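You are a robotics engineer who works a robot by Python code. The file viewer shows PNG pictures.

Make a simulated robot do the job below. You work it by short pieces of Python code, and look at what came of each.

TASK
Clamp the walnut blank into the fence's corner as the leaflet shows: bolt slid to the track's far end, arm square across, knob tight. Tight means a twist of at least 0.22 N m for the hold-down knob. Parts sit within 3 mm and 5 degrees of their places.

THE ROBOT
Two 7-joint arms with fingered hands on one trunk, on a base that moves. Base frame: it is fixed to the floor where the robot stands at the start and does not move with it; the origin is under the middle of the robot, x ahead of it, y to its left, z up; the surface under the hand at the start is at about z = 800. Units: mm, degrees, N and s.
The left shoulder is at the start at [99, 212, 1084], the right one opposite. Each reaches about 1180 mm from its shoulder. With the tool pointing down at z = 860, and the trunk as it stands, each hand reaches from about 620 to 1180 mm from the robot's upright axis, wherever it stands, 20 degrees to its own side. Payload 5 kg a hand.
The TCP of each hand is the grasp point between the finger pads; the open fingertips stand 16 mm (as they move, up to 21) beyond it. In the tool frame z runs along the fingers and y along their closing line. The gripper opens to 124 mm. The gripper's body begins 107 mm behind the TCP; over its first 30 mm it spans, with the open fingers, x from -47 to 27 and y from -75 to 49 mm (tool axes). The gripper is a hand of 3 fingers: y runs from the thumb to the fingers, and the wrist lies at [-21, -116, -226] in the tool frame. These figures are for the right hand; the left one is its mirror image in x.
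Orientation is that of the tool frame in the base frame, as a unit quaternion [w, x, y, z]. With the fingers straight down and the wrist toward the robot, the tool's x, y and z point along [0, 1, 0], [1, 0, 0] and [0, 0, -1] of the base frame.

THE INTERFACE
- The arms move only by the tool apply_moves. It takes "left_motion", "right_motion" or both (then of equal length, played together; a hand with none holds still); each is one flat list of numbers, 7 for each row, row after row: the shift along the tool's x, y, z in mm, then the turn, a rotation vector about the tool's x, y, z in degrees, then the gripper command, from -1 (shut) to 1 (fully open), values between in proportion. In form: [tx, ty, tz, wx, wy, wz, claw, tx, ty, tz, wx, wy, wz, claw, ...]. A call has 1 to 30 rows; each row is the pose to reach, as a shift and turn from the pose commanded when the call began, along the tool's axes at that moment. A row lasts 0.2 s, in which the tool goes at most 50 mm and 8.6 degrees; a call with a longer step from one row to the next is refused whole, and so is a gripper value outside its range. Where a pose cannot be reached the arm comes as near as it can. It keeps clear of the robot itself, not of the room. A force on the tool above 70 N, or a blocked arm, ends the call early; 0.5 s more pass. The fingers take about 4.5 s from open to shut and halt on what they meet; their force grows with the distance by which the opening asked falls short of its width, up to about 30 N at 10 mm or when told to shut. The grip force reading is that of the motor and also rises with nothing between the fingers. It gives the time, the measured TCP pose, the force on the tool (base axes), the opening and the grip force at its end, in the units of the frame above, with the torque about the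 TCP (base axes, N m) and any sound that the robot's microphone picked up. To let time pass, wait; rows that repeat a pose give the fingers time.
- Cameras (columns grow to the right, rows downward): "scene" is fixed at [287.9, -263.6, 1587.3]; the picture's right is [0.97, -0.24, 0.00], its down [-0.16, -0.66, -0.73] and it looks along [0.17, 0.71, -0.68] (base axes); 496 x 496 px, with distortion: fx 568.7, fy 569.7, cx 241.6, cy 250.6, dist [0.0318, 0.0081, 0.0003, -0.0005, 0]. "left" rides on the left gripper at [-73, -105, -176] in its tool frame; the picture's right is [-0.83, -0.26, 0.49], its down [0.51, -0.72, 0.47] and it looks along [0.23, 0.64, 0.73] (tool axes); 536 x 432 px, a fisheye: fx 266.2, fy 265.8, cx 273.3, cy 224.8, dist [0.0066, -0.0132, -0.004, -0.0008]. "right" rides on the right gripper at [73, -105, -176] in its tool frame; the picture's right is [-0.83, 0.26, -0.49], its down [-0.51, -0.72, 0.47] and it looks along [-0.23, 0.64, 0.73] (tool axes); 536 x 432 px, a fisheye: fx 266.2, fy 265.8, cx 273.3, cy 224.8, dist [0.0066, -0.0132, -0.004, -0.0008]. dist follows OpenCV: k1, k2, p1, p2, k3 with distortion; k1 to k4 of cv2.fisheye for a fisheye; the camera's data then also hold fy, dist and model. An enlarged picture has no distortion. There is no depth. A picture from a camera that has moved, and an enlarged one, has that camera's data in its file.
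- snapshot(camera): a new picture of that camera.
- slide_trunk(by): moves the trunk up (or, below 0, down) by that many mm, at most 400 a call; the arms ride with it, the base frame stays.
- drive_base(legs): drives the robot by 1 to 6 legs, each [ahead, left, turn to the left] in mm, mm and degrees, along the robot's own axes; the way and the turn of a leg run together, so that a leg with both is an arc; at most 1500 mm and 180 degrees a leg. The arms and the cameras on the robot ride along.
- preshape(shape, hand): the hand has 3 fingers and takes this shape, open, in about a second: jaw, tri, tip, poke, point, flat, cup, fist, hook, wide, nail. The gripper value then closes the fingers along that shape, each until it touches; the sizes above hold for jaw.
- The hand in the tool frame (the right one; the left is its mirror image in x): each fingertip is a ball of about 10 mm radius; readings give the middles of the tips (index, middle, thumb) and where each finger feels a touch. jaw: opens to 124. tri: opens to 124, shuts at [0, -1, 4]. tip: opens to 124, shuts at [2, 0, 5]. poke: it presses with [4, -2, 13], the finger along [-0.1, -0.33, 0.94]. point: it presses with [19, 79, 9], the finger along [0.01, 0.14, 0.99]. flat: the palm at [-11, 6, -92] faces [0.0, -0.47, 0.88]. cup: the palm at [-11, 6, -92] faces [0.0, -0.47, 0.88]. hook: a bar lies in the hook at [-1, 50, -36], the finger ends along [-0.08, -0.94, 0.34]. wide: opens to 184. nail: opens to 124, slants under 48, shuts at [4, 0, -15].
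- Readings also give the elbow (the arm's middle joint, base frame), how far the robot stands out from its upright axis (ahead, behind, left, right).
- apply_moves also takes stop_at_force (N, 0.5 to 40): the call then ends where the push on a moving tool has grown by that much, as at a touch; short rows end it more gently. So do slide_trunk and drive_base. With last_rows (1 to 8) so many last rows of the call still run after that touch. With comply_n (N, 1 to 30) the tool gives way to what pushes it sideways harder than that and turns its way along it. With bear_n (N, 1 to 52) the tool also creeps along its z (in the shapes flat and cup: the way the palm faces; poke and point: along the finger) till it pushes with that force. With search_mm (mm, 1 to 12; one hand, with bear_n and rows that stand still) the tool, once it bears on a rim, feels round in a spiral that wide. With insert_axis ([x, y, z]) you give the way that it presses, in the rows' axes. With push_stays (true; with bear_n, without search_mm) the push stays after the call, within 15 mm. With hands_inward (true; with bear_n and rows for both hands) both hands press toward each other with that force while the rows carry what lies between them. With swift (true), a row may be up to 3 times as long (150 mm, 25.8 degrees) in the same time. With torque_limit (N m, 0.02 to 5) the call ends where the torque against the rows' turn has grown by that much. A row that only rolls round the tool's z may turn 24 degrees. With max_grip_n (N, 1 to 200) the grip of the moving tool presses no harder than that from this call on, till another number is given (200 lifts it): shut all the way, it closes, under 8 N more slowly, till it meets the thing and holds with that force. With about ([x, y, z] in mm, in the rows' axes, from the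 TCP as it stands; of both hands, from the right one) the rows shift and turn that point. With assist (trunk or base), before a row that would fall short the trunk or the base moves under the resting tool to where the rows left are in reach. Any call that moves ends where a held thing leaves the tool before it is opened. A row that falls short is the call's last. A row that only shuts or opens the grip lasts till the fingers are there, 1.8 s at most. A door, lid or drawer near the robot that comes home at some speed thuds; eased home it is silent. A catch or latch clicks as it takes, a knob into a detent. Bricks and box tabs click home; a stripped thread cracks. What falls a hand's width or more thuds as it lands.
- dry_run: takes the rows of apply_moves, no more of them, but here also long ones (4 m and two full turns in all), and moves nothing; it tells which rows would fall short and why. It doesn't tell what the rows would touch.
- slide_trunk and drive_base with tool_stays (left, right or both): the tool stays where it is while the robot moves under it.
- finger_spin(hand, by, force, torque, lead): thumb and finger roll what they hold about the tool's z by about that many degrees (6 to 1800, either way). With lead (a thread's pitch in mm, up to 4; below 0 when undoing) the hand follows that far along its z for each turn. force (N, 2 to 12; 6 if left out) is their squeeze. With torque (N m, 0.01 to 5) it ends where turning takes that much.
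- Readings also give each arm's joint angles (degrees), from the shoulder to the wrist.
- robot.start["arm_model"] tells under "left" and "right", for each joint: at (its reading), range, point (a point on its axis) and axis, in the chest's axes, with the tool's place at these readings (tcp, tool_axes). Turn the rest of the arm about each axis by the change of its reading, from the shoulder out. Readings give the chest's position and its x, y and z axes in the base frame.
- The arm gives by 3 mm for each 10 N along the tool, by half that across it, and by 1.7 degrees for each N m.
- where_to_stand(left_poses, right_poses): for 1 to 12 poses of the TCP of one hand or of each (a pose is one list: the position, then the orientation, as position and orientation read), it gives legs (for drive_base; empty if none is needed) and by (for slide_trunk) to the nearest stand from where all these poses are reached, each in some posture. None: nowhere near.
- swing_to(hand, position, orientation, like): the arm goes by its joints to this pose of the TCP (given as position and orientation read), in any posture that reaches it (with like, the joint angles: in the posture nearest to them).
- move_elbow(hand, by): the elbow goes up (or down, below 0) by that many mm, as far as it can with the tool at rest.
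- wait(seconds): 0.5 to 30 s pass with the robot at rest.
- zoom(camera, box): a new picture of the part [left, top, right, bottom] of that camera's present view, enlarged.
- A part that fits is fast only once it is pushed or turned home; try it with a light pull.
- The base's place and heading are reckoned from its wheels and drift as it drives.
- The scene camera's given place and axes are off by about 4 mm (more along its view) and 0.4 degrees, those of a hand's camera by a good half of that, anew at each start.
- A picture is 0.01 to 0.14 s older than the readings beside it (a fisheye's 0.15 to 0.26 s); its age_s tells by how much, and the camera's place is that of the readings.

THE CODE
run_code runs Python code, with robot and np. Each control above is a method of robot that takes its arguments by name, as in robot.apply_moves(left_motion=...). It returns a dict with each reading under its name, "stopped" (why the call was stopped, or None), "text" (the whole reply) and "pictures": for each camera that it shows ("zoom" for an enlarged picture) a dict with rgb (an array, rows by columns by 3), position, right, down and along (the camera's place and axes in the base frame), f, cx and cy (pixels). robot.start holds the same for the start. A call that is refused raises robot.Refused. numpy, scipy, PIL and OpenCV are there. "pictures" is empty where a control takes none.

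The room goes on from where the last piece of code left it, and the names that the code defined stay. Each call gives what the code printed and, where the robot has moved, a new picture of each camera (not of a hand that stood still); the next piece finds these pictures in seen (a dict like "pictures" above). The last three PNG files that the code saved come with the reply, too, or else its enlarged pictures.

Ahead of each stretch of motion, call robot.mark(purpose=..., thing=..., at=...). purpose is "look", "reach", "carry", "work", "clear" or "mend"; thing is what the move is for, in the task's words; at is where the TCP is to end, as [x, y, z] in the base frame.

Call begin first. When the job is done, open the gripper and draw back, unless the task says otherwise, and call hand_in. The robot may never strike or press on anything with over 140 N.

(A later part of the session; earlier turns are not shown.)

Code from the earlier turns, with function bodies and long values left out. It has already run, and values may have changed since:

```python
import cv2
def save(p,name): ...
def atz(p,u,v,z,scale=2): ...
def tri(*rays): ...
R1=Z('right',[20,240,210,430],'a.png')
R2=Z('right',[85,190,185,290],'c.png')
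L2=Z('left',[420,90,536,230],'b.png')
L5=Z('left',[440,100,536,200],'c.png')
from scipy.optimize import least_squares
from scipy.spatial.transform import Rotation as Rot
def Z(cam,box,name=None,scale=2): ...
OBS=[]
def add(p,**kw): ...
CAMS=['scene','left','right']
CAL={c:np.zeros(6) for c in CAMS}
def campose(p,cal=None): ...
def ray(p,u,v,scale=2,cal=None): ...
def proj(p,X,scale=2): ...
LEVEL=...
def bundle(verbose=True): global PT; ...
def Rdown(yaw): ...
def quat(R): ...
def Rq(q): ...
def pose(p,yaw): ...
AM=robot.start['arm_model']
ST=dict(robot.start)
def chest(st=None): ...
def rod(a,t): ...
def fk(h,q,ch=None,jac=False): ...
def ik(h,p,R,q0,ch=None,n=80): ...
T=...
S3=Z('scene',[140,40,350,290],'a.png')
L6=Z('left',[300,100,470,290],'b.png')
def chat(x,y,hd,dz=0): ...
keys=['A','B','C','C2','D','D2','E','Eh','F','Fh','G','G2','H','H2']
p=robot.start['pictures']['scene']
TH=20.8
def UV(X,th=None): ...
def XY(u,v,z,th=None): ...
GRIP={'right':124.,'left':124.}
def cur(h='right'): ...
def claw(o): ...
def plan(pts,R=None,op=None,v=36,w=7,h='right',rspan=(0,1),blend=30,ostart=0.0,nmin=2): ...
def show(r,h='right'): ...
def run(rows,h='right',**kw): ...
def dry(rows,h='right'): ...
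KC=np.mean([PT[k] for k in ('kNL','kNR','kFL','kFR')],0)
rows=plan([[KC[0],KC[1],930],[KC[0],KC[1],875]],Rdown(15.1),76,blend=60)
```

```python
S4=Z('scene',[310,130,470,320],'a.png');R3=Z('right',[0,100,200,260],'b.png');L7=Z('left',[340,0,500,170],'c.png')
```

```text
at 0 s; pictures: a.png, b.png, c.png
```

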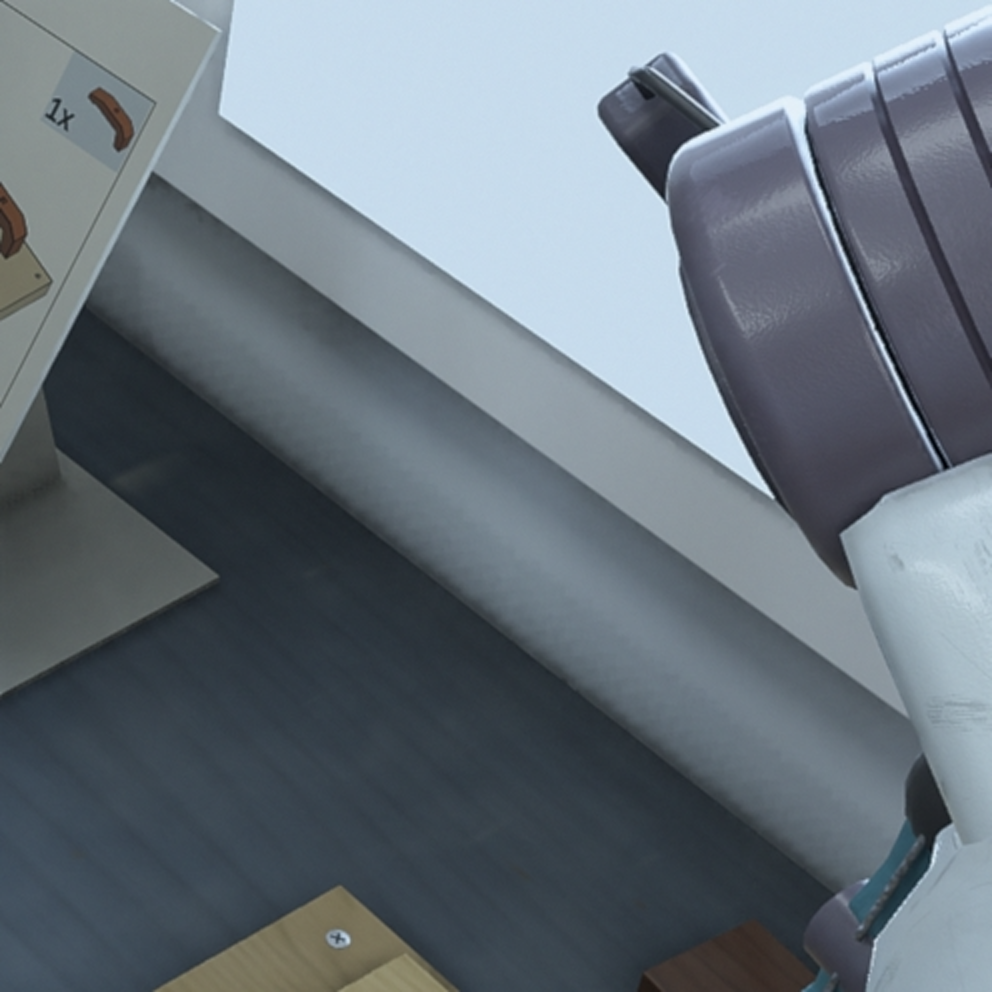

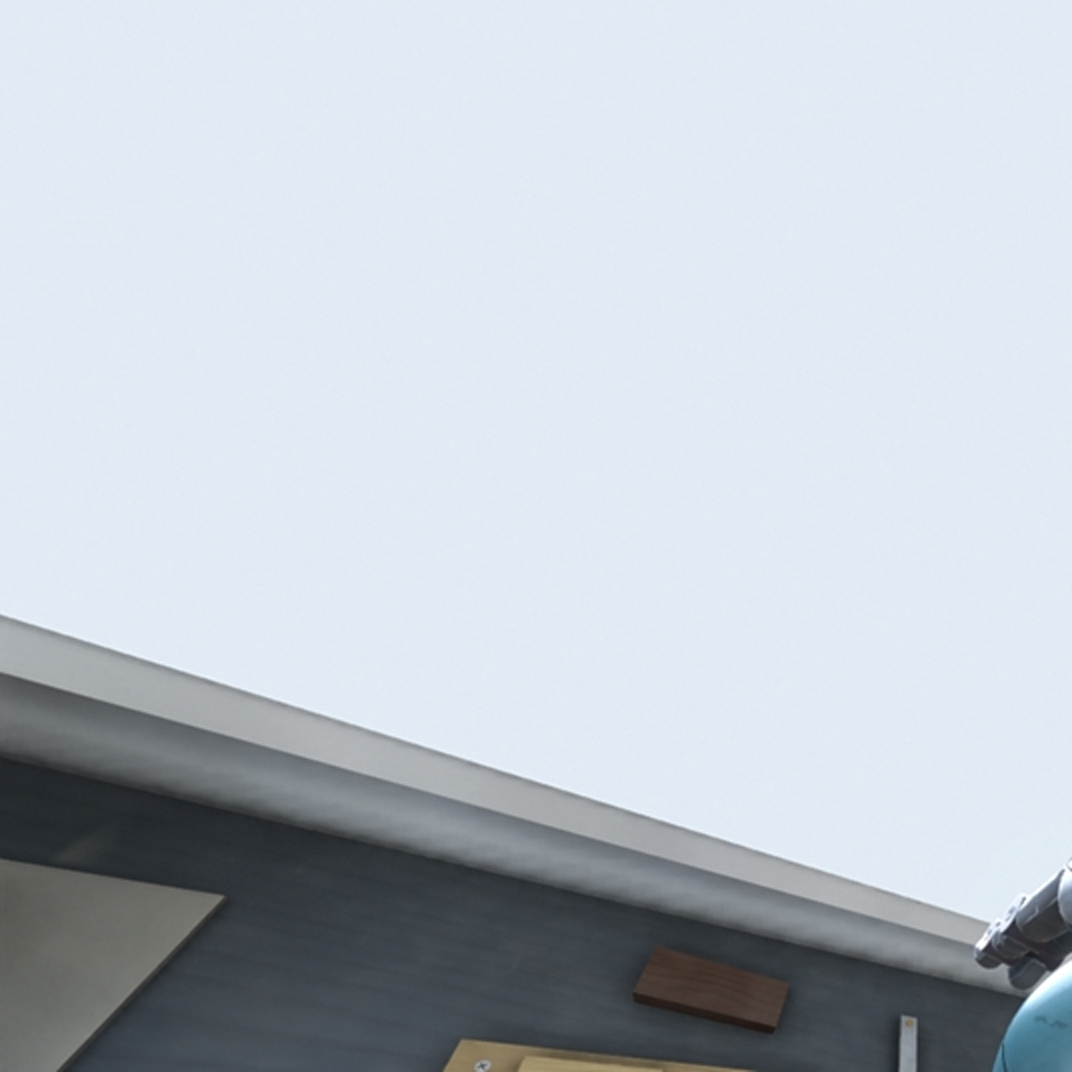

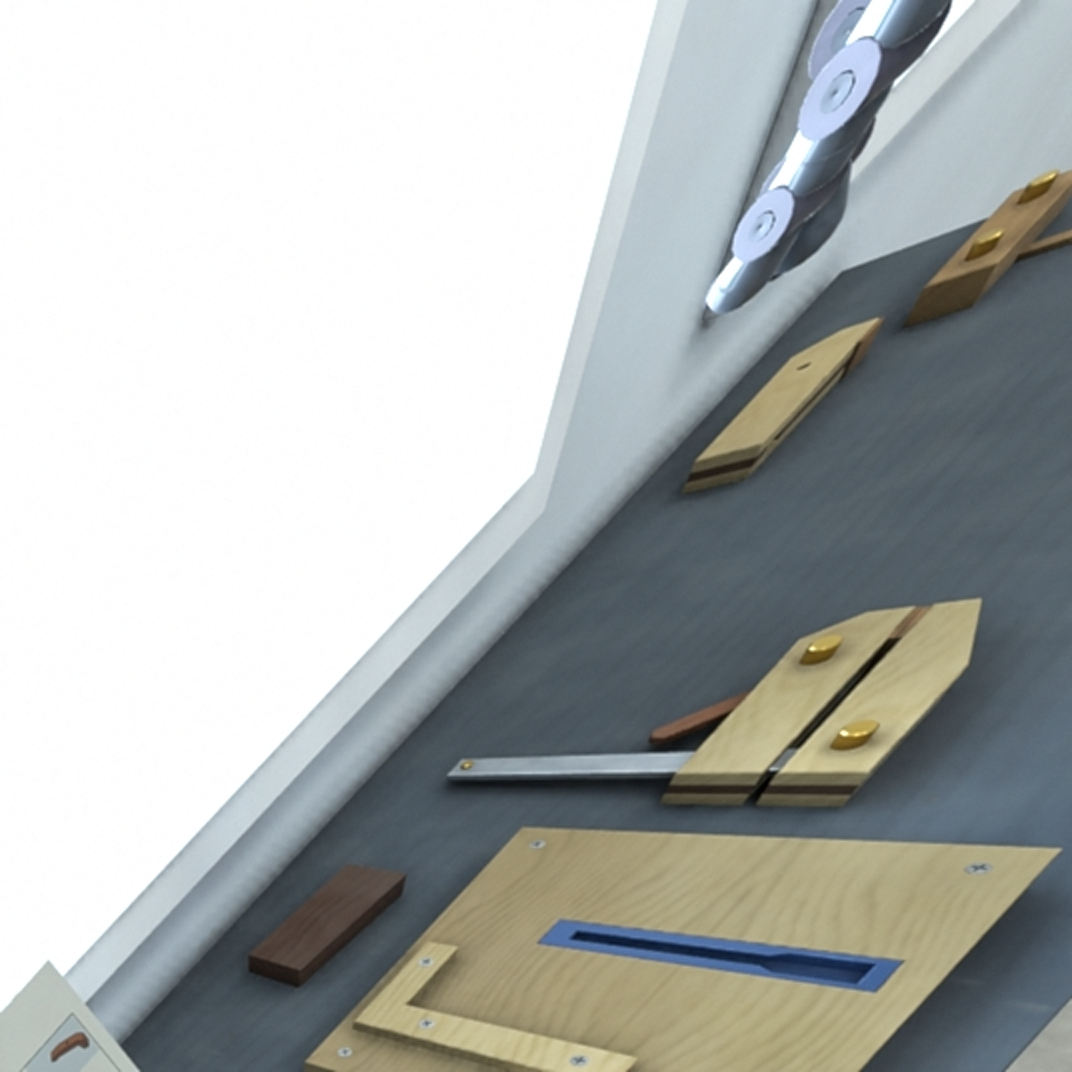

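```python
def uz(*rs):
    A=[];b=[]
    for o,d in rs:
        o=UV(o);d=UV(d);n=np.array([d[2],-d[0]]);n/=np.linalg.norm(n);A.append(n);b.append(n@[o[0],o[2]])
    return np.linalg.lstsq(np.array(A),np.array(b),rcond=None)[0]
print('table edge',uz(ray(S4,86,305),ray(S4,833,893),ray(R3,0,757),ray(R3,1010,993)))
print('frame low',uz(ray(S4,154,172),ray(S4,909,718),ray(R3,0,672),ray(R3,975,947)))
print('frame top',uz(ray(S4,219,113),ray(S4,772,497),ray(R3,0,614),ray(R3,990,921)))
def atu(p,a,b,u):
    o,d=ray(p,a,b);o=UV(o);d=UV(d);return o+d*(u-o[0])/d[0]
for u in (880,890,900,910): print(u,atu(S4,154,172,u)[2].round(1),atu(S4,909,718,u)[2].round(1),atu(R3,0,672,u)[2].round(1),atu(R3,975,947,u)[2].round(1),atu(L7,545,512,u).round(1),atu(L7,534,473,u).round(1))
```

```text
table edge [903.52 796.29]
frame low [882.35 905.62]
frame top [889.27 943.62]
880 907.4 908.3 911.1 906.1 [ 880.  -423.1  907.4] [ 880.  -384.8  950.7]
890 897.7 898.6 898.7 893.5 [ 890.  -450.1  895.6] [ 890.  -410.6  940.4]
900 888.1 889.0 886.3 881.0 [ 900.  -477.   883.9] [ 900.  -436.3  930.1]
910 878.4 879.4 873.9 868.4 [ 910.  -504.   872.2] [ 910.  -462.   919.8]
at 0 s; pictures: none, as the robot has not moved
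```

```python
ya=np.array([np.cos(np.radians(15.1)),np.sin(np.radians(15.1)),0])
pre=np.r_[KC[:2],875]-ya*30
robot.mark(purpose='reach',thing='walnut blank',at=[float(KC[0]),float(KC[1]),822])
rows=plan([pre-ya*25+[0,0,60],pre],Rdown(15.1),66,blend=60,v=32); print(len(rows))
r=run(rows)
L8=Z('left',[400,50,500,150],'a.png'); R4=Z('right',[130,150,400,400],'b.png')
```

```text
12
t 2.8 stopped: None | pos [753.1 234.2 873.9] uv [787.18 -48.49 873.9 ] yaw 14.95 tilt uv [-0.2  -0.12]
  F(uv) [-0.15  0.16  0.  ] T(uv) [ 0.02 -0.02  0.  ] open 65.8 grip 0.1 tips [[8.3, 41.7, 4.9], [-15.2, 42.6, 4.7], [0.2, -43.8, 4.4]]
   right_joint angles: [122.5, 8.9, -83.9, 94.6, 52.1, -83.3, 70.7] | right joints allow a turn about the tool's z of: [130.0, -190.0] | robot x, y, heading: [-0.9, 0.6, -0.2] | chest position: [83.6, 0.3, 1095.9]
at 3 s; pictures: scene, right, a.png, b.png
```

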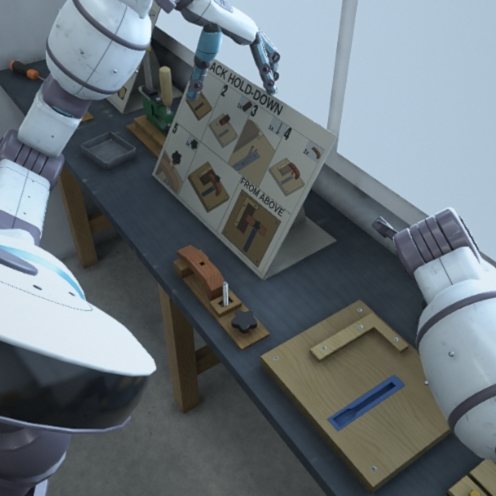

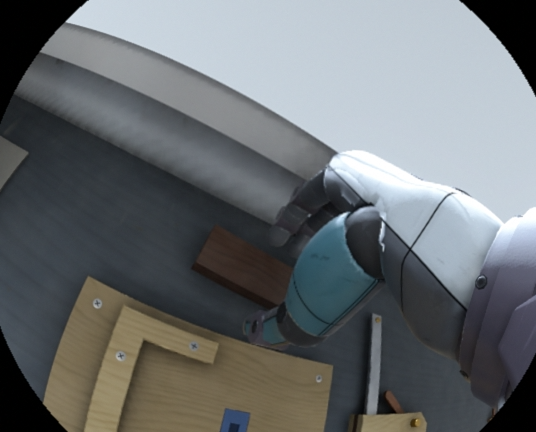

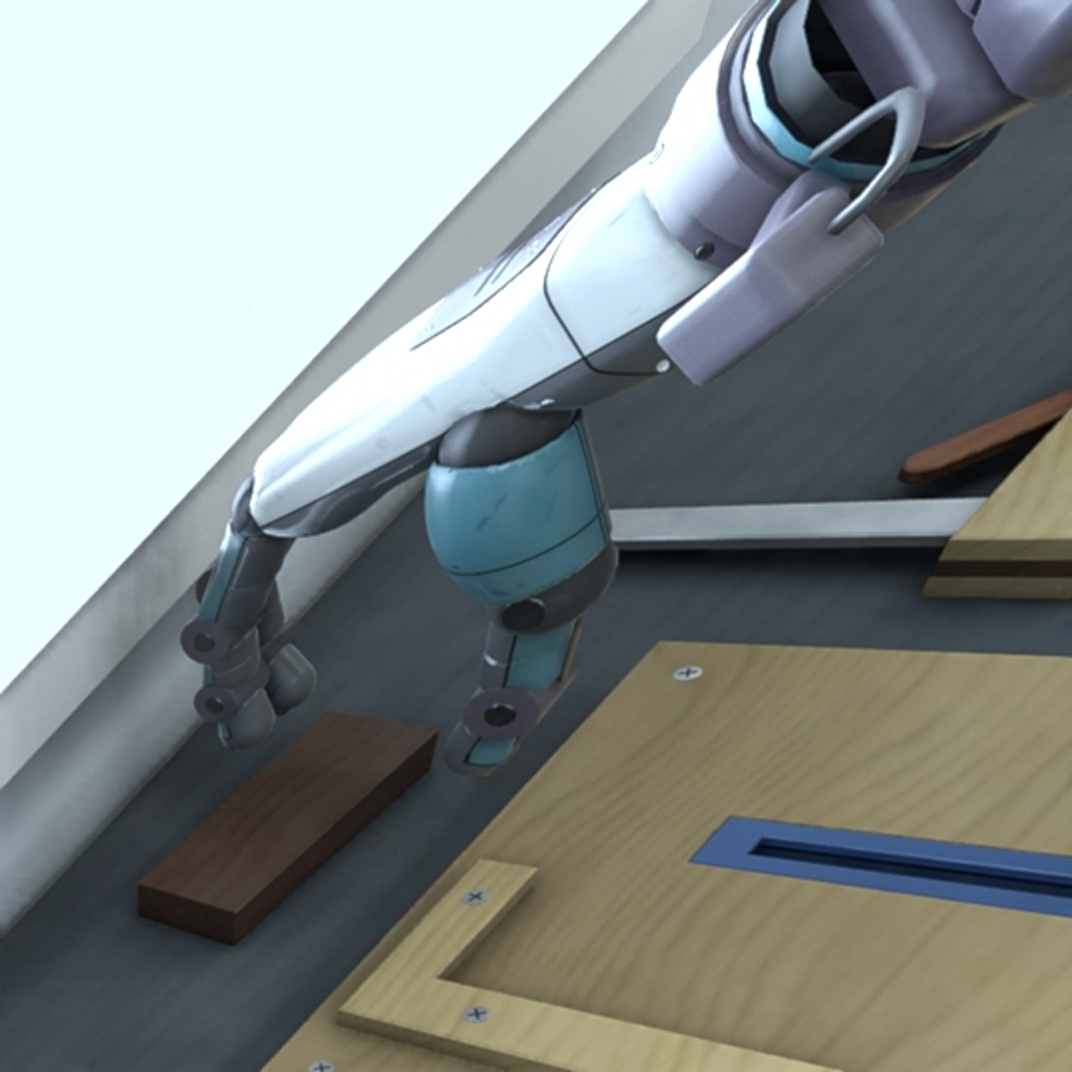

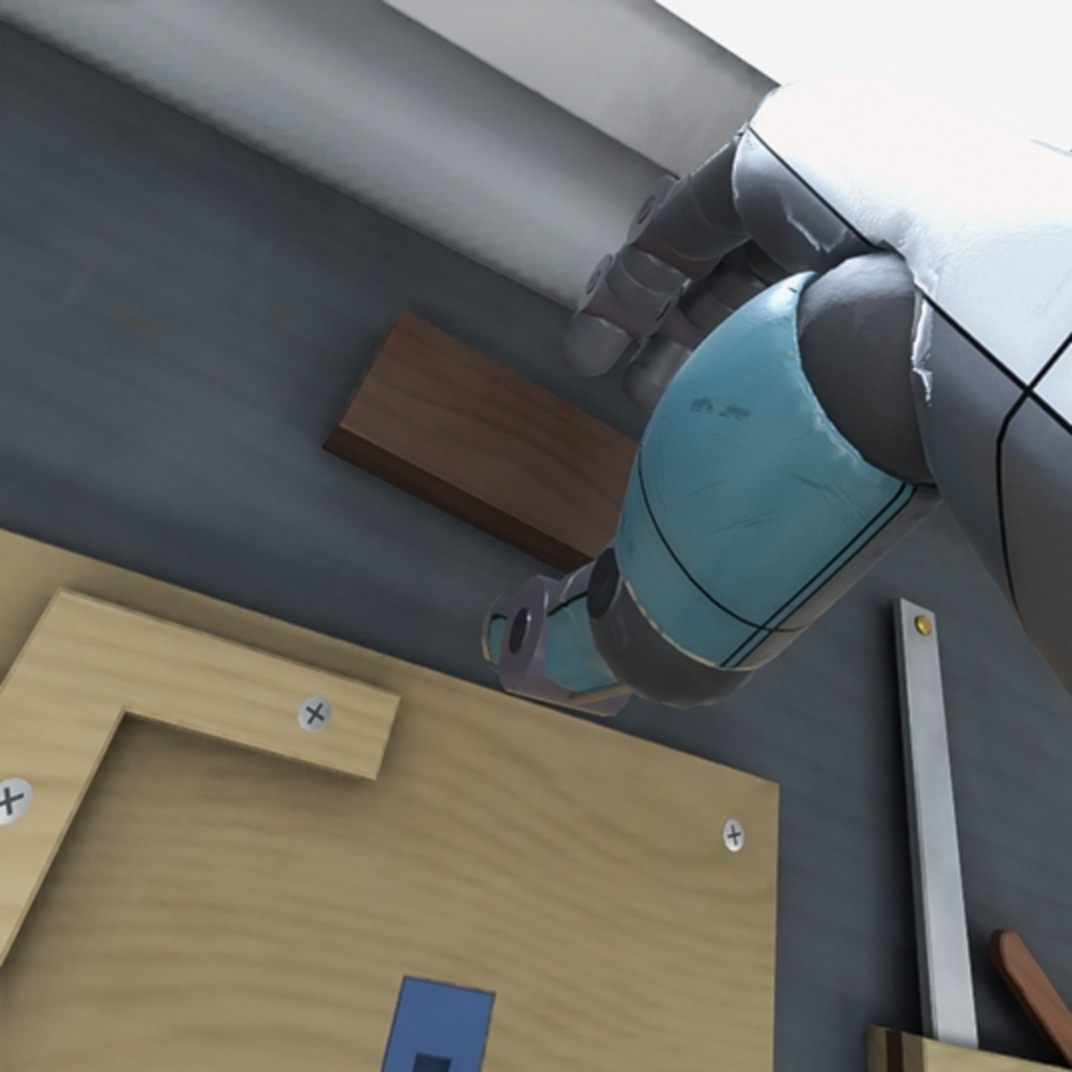

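```python
R5=Z('right',[70,260,230,400],'a.png'); R6=Z('right',[180,210,300,320],'b.png')
add(R4,f3=(314,714),scrFR=(733,835),fin=(123,711),tFL=(405,976),tFR=(495,992),bFR=(779,784),kNL=(340,424),kNLb=(323,447),kFL=(405,310),f1=(8,801))
add(L8,kNL=(236,912),kFL=(140,885),kFR=(327,712),kNR=(438,731),kNLb=(234,945),f3=(476,897),f1=(477,1014),scrFR=(687,673))
OBS[:]=[o for o in OBS if not(o[0] is L2 and o[1]=='kFL')]
bundle(False)
for k in ('kNL','kFL','kFR','kNR','kNLb','fin','f1','tFL','bFR'): print(k,UV(PT[k]))
print('frame low',uz(ray(S4,154,172),ray(S4,909,718),ray(R4,383,0),ray(R4,676,175)))
def intool(p,a,b,x,h='right'):
    p0,R0=cur(h);o,d=ray(p,a,b);o=R0.T@(o-p0);d=R0.T@d;return o+d*(x-o[0])/d[0]
print('PIP',intool(L8,204,641,22),intool(L8,181,641,22),'MCP',intool(L8,232,510,15),'DIP',intool(L8,214,704,20),'thumb IP',intool(L8,499,714,12))
```

```text
cost 56.69188329528835 127 {'scene': array([ 0.99,  0.8 , -1.96, -0.11,  0.13, -0.21]), 'left': array([ 0.73, -0.18,  2.9 , -0.14,  0.1 ,  0.04]), 'right': array([ 0.95, -1.61,  0.12, -0.19,  0.09, -0.12])}
[[ 0.08 -0.03  0.04 -0.01  0.02 -0.  ]
 [-0.06  0.03 -0.01  0.   -0.01  0.01]
 [ 0.08  0.22  0.09 -0.03  0.01 -0.02]
 [-0.06 -0.27 -0.08  0.02 -0.    0.01]]
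kNL [802.34   7.21 817.24]
kFL [851.     2.42 817.21]
kFR [ 839.17 -116.92  817.13]
kNR [ 790.22 -112.04  817.1 ]
kNLb [801.95   7.25 797.1 ]
fin [712.96  28.11 829.38]
f1 [693.06  41.2  830.77]
tFL [677.7  -55.54 820.23]
bFR [ 742.8  -168.35  819.67]
frame low [893.56 894.23]
PIP [ 22.    56.81 -44.51] [ 22.    67.11 -43.2 ] MCP [ 15.    52.94 -93.21] DIP [ 20.    52.72 -14.14] thumb IP [ 12.   -49.79 -21.99]
at 3 s; pictures: a.png, b.png
```

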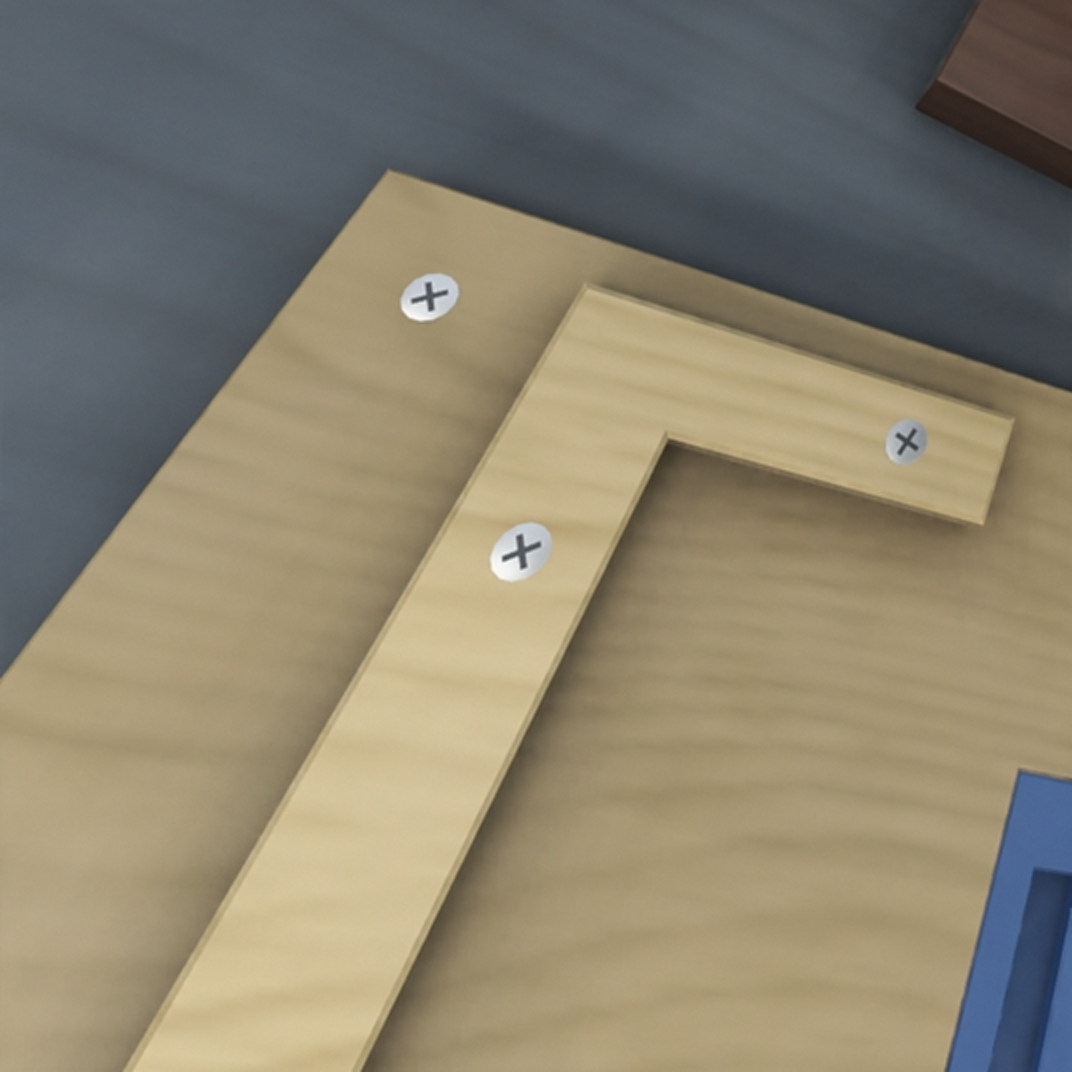

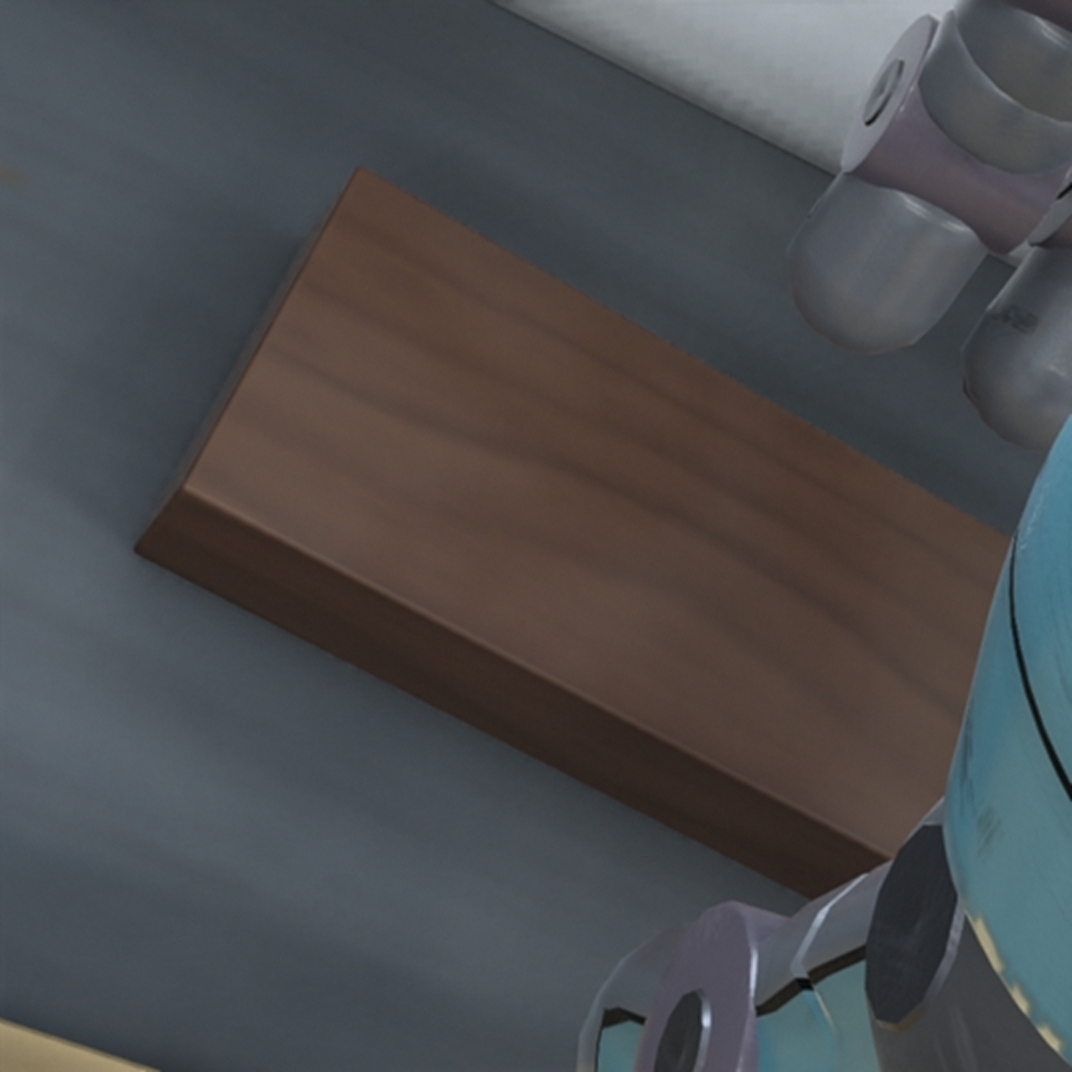

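```python
print(robot.start['left_position'],ST['left_position'],robot.start['left_orientation'],ST['left_orientation'])
np.set_printoptions(precision=4,suppress=True)
print(L5['position'],L8['position'],L5['along'],L8['along'],L5['right'],L8['right'])
def camtool(p,st,h):
    R0=Rq(st[h+'_orientation']);p0=np.array(st[h+'_position']); return R0.T@(p['position']-p0),R0.T@p['along'],R0.T@p['right']
print(camtool(R1,robot.start,'right'),camtool(R4,ST,'right'))
np.set_printoptions(precision=2,suppress=True)
def overlay(p,name,balls=(),pts=(),lines=()):
    im=cv2.resize(np.asarray(p['rgb']).astype(np.uint8),None,fx=2,fy=2,interpolation=cv2.INTER_CUBIC).copy(); o,_=campose(p)
    for c,rad in balls:
        d=c-o;d/=np.linalg.norm(d);a=np.cross(d,[0,0,1]);a/=np.linalg.norm(a);b=np.cross(d,a)
        q=np.array([proj(p,c+rad*(a*np.cos(t)+b*np.sin(t))) for t in np.linspace(0,2*np.pi,40)]); cv2.polylines(im,[np.round(q).astype(np.int32)],True,(0,255,0),1,cv2.LINE_AA)
    for c in pts: cv2.drawMarker(im,tuple(int(x) for x in np.round(proj(p,c))),(255,0,0),cv2.MARKER_CROSS,12,1)
    for l in lines: cv2.polylines(im,[np.round([proj(p,c) for c in l]).astype(np.int32)],False,(255,255,0),1,cv2.LINE_AA)
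    save(im,name)
def tips(h='right'):
    p0,R0=cur(h); return [(p0+R0@np.array(t),10.) for t in ST[h+'_fingertips']]
R7=Z('right',[255,195,325,265]); overlay(R7,'a.png',tips())
L9=Z('left',[410,135,470,190]); overlay(L9,'b.png',tips())
```

```text
[494.2, 656.6, 1096.4] [494.3, 656.6, 1096.4] [0.0, 0.708, 0.707, 0.0] [0.0, 0.708, 0.707, 0.0]
[ 388.5  584.6 1270.5] [ 388.6  584.6 1270.5] [ 0.6412  0.2311 -0.7318] [ 0.6412  0.2311 -0.7318] [-0.2626 -0.8299 -0.4923] [-0.2626 -0.8299 -0.4922]
(array([  73.3, -104.9, -175.7]), array([-0.2321,  0.6412,  0.7314]), array([-0.8304,  0.261 , -0.4922])) (array([  71.9241, -104.82  , -176.1441]), array([-0.2326,  0.6396,  0.7326]), array([-0.8301,  0.2619, -0.4922]))
at 3 s; pictures: a.png, b.png
```

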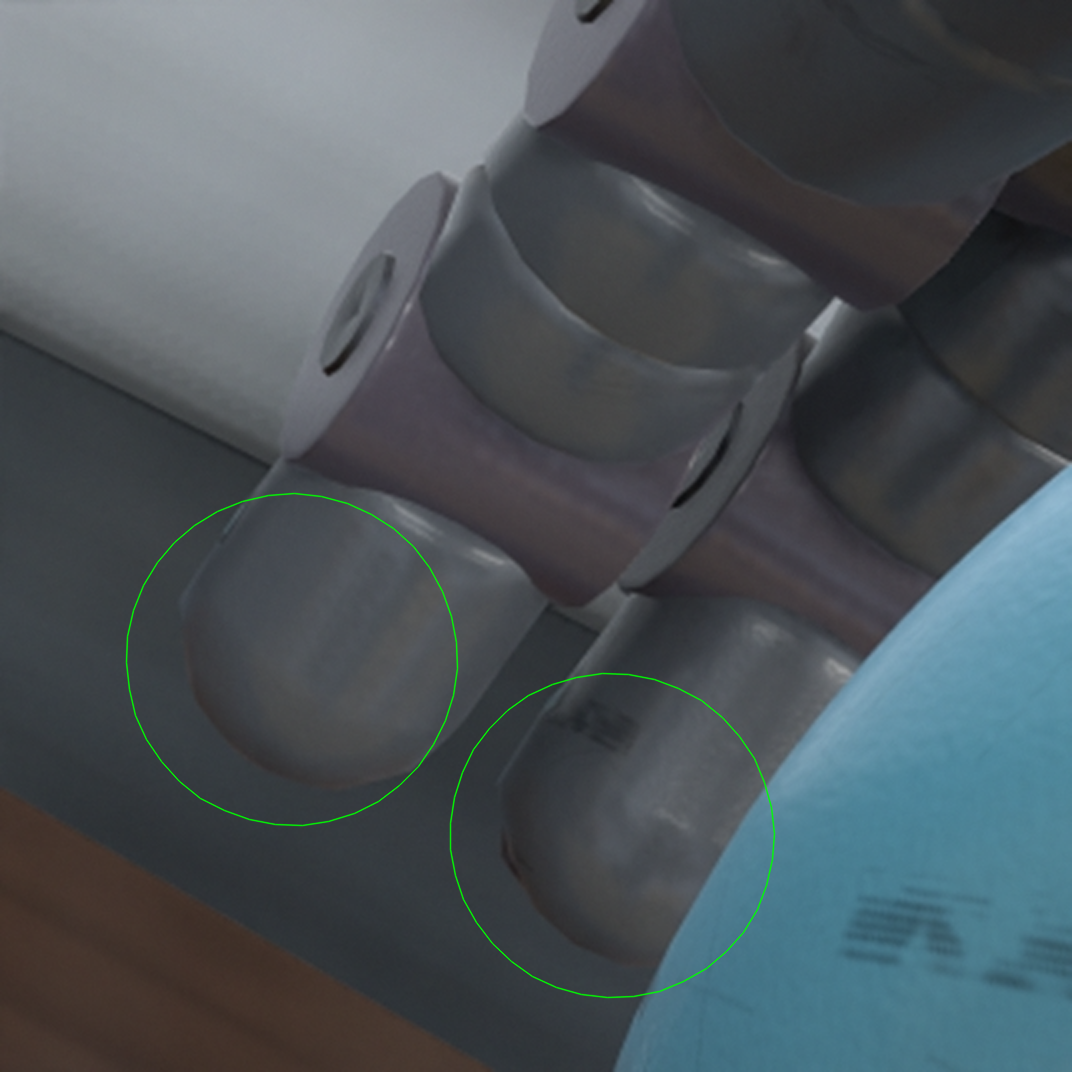

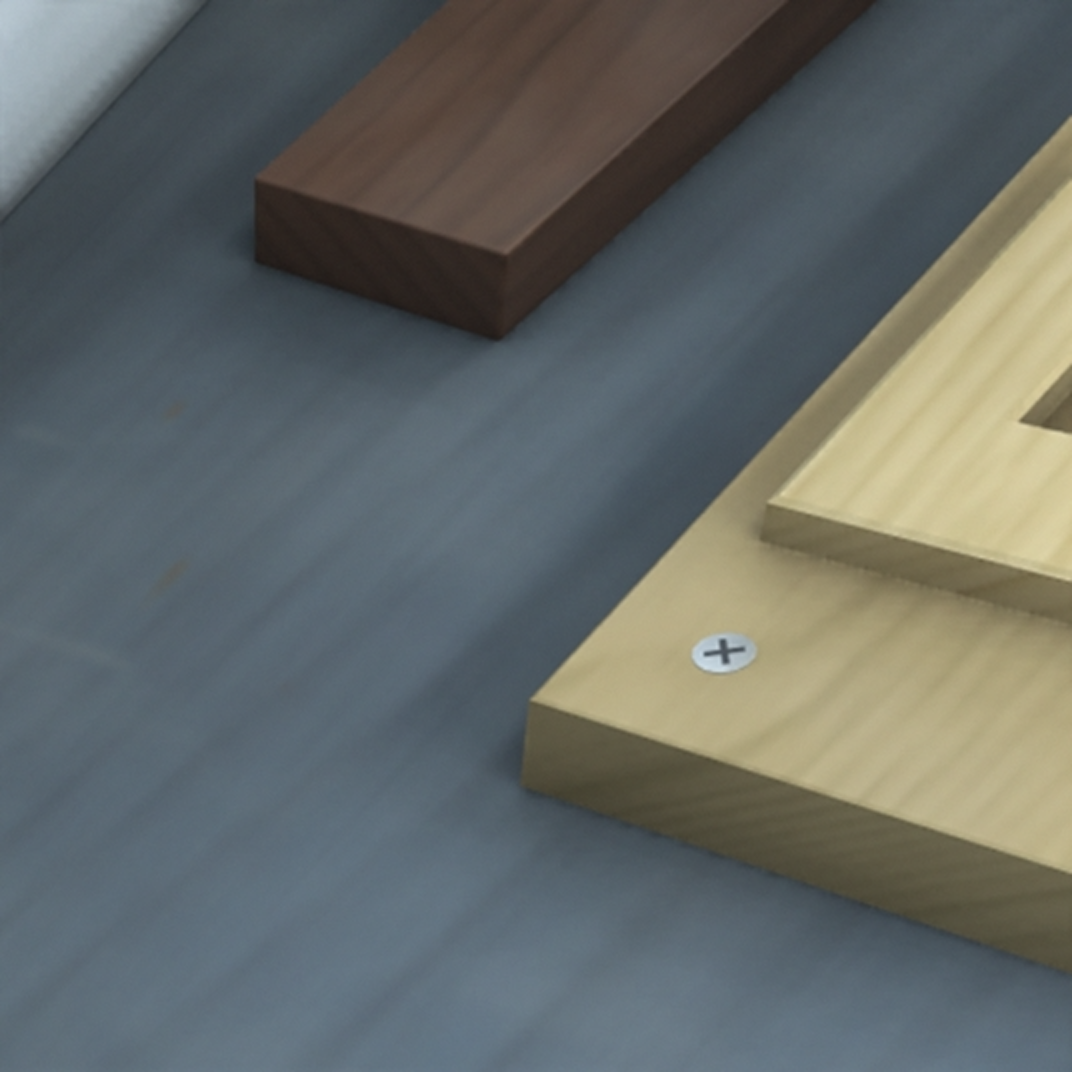

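```python
s=robot.snapshot(camera='right'); print(s.keys()); print(s['text'])
np.set_printoptions(precision=4,suppress=True)
for p in (r['pictures'].get('right'),seen['right'],s['pictures']['right'],R4,R5,R7):
    if p: print(p['position'],p['along'],p['right'],p.get('age_s'))
print(r['right_position'],r['right_orientation'])
np.set_printoptions(precision=2,suppress=True)
overlay(L8,'b.png',tips())
```

```text
dict_keys(['stopped', 'text', 'taken', 'pictures'])
taken
[ 633.7  277.2 1050.2] [ 0.6762 -0.062  -0.7341] [ 0.4684 -0.7329  0.4934] 0.208
[ 633.7  277.2 1050.2] [ 0.6762 -0.062  -0.7341] [ 0.4684 -0.7329  0.4934] 0.208
[ 633.7  277.2 1050.2] [ 0.6762 -0.062  -0.7341] [ 0.4684 -0.7329  0.4934] 0.208
[ 633.7  277.2 1050.2] [ 0.6762 -0.062  -0.7341] [ 0.4684 -0.7329  0.4934] 0.208
[ 633.7  277.2 1050.2] [ 0.6762 -0.062  -0.7341] [ 0.4684 -0.7329  0.4934] 0.208
[753.1, 234.2, 873.9] [0.0, 0.609, 0.793, -0.002]
at 3 s; pictures: b.png
```

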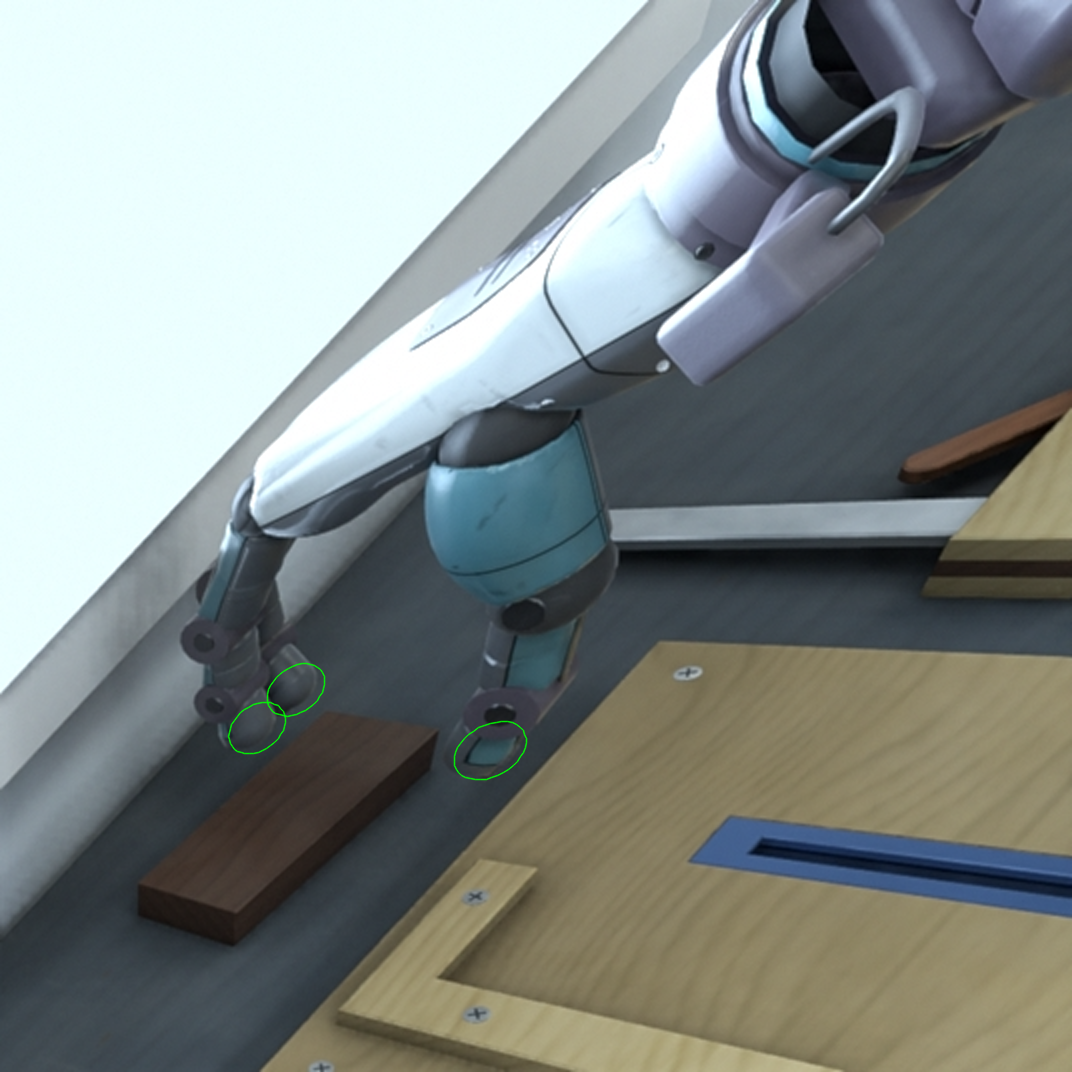

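```python
R00=Rq(robot.start['right_orientation'])
CT_p=np.array([73.0,-105.0,-176.0]); 
_Rc=np.array([R1['right'],R1['down'],R1['along']]).T; CT_R=R00.T@_Rc
def tool_from_cam(p,V=np.zeros(6)):
    o,Rc=campose(p,{'right':V}); Rt=Rc@CT_R.T; return o-Rt@CT_p,Rt
print(tool_from_cam(R1)[0],tool_from_cam(R4)[0],pre)
TOBS=[]  # (picture, right-camera picture at that time, tool point, uv, sigma)
tp=ST['right_fingertips']
TOBS+=[(R7,R7,np.array(tp[0]),(330,642),0.6),(R7,R7,np.array(tp[1]),(646,818),0.6),(L8,R7,np.array(tp[0]),(248,725),1.2),(L8,R7,np.array(tp[1]),(290,687),1.2),(L8,R7,np.array(tp[2]),(480,748),1.2)]
add(R5,scrFL=(429,297),f1=(521,551),f3=(906,442),bFL=(389,169),tFL=(1019,769))
add(R6,kNL=(184,487),kNLb=(134,550),kFL=(359,166))
add(L9,kNL=(508,255),kFL=(256,181),kNLb=(500,340),scrFL=(724,652),bFL=(531,699))
def vkey(p): return (p['cam'],)+tuple(np.round(np.array(p['position'])/1.0)) if p['cam']=='right' else (p['cam'],p.get('ep',0))
VOFF={}
def bundle(verbose=False,sv=(.5,.06)):
    global PT
    names=sorted({k for _,k,_ in OBS}); names=[n for n in names if len({vkey(p) for p,k,_ in OBS if k==n})>1]
    X0=np.array([tri(*[ray(p,*uv) for p,k,uv in OBS if k==n])[0] for n in names]); idx={n:i for i,n in enumerate(names)}
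    ob=[o for o in OBS if o[1] in idx]
    views=sorted({vkey(p) for p,_,_ in ob if p['cam']!='scene'}|{vkey(t[1]) for t in TOBS}); vi={v:i for i,v in enumerate(views)}
    nv=len(views); pics={id(p):p for p,_,_ in ob}
    grp={i:[(idx[k],uv) for p,k,uv in ob if id(p)==i] for i in pics}
    def res(x):
        cal={c:x[6*i:6*i+6] for i,c in enumerate(CAMS)}; V=x[18:18+6*nv].reshape(-1,6); X=x[18+6*nv:].reshape(-1,3); r=[]
        def cl(p): return {p['cam']:cal[p['cam']]+(V[vi[vkey(p)]] if p['cam']!='scene' else 0)}
        for i,p in pics.items():
            o,Rc=campose(p,cl(p)); ii=[a for a,_ in grp[i]]; uv=(np.array([b for _,b in grp[i]])+0.5)/2-0.5
            d=np.c_[(uv[:,0]-p['cx'])/p['f'],(uv[:,1]-p['cy'])/p['f'],np.ones(len(ii))]@Rc.T; d/=np.linalg.norm(d,axis=1)[:,None]
            r.append((np.cross(X[ii]-o,d)/0.3).ravel())
        for p,pr,t,uv,sg in TOBS:
            p0,R0=tool_from_cam(pr,V[vi[vkey(pr)]]); o,d=ray(p,*uv,cal=cl(p)); r.append(np.cross(p0+R0@t-o,d)/sg)
        r.append(cal['scene']/[3,3,5,.3,.3,.3]); r.append(cal['left']/[1.6,1.6,2.5,.18,.18,.18]); r.append(cal['right']/[1.6,1.6,2.5,.18,.18,.18])
        r.append((V/([sv[0]]*3+[sv[1]]*3)).ravel())
        for g in LEVEL:
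            z=np.array([X[idx[n],2] for n in g if n in idx]); r.append((z-z.mean())/0.15)
        return np.concatenate(r)
    s=least_squares(res,np.r_[np.concatenate([CAL[c] for c in CAMS]),np.zeros(6*nv),X0.ravel()],loss='soft_l1',f_scale=2)
    for i,c in enumerate(CAMS): CAL[c]=s.x[6*i:6*i+6]
    PT={n:s.x[18+6*nv:].reshape(-1,3)[i] for n,i in idx.items()}
    VOFF.update({v:s.x[18:18+6*nv].reshape(-1,6)[i] for v,i in vi.items()})
    print('cost',s.cost,len(ob),CAL); print(s.x[18:18+6*nv].reshape(-1,6))
bundle()
for k in ('kNL','kFL','kFR','kNR','kNLb','fin','f1','tFL','bFR','scrFL','scrNL'): print(k,UV(PT[k]))
```

```text
[ 689.11   77.4  1082.53] [753.23 233.   873.89] [754.51 235.07 875.  ]
cost 68.46984675473155 140 {'scene': array([-0.86,  0.38, -0.62, -0.1 ,  0.09, -0.14]), 'left': array([ 1.05,  0.71,  0.86, -0.15,  0.12,  0.09]), 'right': array([-0.12, -0.19, -2.35, -0.25,  0.04, -0.06])}
[[ 0.1   0.07  0.03 -0.02  0.01  0.01]
 [ 0.18  0.48  0.59 -0.02  0.01 -0.02]
 [-0.08 -0.85 -0.51  0.01  0.    0.02]]
kNL [798.9    8.79 818.78]
kFL [847.61   4.03 818.74]
kFR [ 835.67 -115.    818.67]
kNR [ 786.89 -110.11  818.64]
kNLb [798.57   8.94 798.54]
fin [710.06  29.7  830.81]
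f1 [690.17  42.7  832.29]
tFL [674.87 -53.69 821.68]
bFR [ 739.6  -166.16  821.21]
scrFL [722.27  76.79 822.17]
scrNL [537.83  77.26 822.17]
at 3 s; pictures: none, as the robot has not moved
```

```python
KC=np.mean([PT[k] for k in ('kNL','kNR','kFL','kFR')],0); g=np.r_[KC[:2],820.0]
rows=plan([g-ya*3+[0,0,22],g],Rdown(15.1),66,v=18,blend=15)
r=run(rows)
r=run([[0,0,0,0,0,0,-1]],max_grip_n=12)
R8=Z('right',[130,200,330,370],'a.png'); L10=Z('left',[410,80,490,160]); overlay(L10,'b.png',tips())
```

```text
t 4.4 stopped: None | pos [783.1 241.5 819.7] uv [817.82 -52.32 819.7 ] yaw 15.02 tilt uv [0.26 0.02]
  F(uv) [-0.83 -0.22  0.7 ] T(uv) [0.   0.   0.01] open 65.7 grip 0.0 tips [[8.3, 41.7, 4.9], [-15.2, 42.6, 4.7], [0.2, -43.8, 4.4]]
   right_joint angles: [119.6, 7.7, -86.5, 89.5, 48.7, -78.0, 69.5] | right joints allow a turn about the tool's z of: [120.0, -150.0] | robot x, y, heading: [-0.9, 0.6, -0.2] | chest position: [83.0, 0.6, 1095.3]
t 6.0 stopped: None | pos [783.1 241.4 819.4] uv [817.78 -52.42 819.4 ] yaw 14.95 tilt uv [0.26 0.02]
  F(uv) [-0.27  0.42  0.1 ] T(uv) [ 0.01 -0.01  0.  ] open 45.7 grip 11.6 tips [[8.8, 31.4, 4.4], [-14.7, 31.9, 4.0], [0.1, -33.8, 2.6]]
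   right_mean force: [0.08, 0.11, 0.04] | right_touch: [[8.2, 24.0, 5.0], [-15.4, 23.8, 3.7], [0.1, -25.7, 2.3]] | right_joint angles: [119.6, 7.7, -86.6, 89.5, 48.7, -78.0, 69.5] | right joints allow a turn about the tool's z of: [120.0, -150.0] | robot x, y, heading: [-0.9, 0.6, -0.2] | chest position: [83.0, 0.7, 1095.3]
at 6 s; pictures: scene, right, a.png, b.png
```

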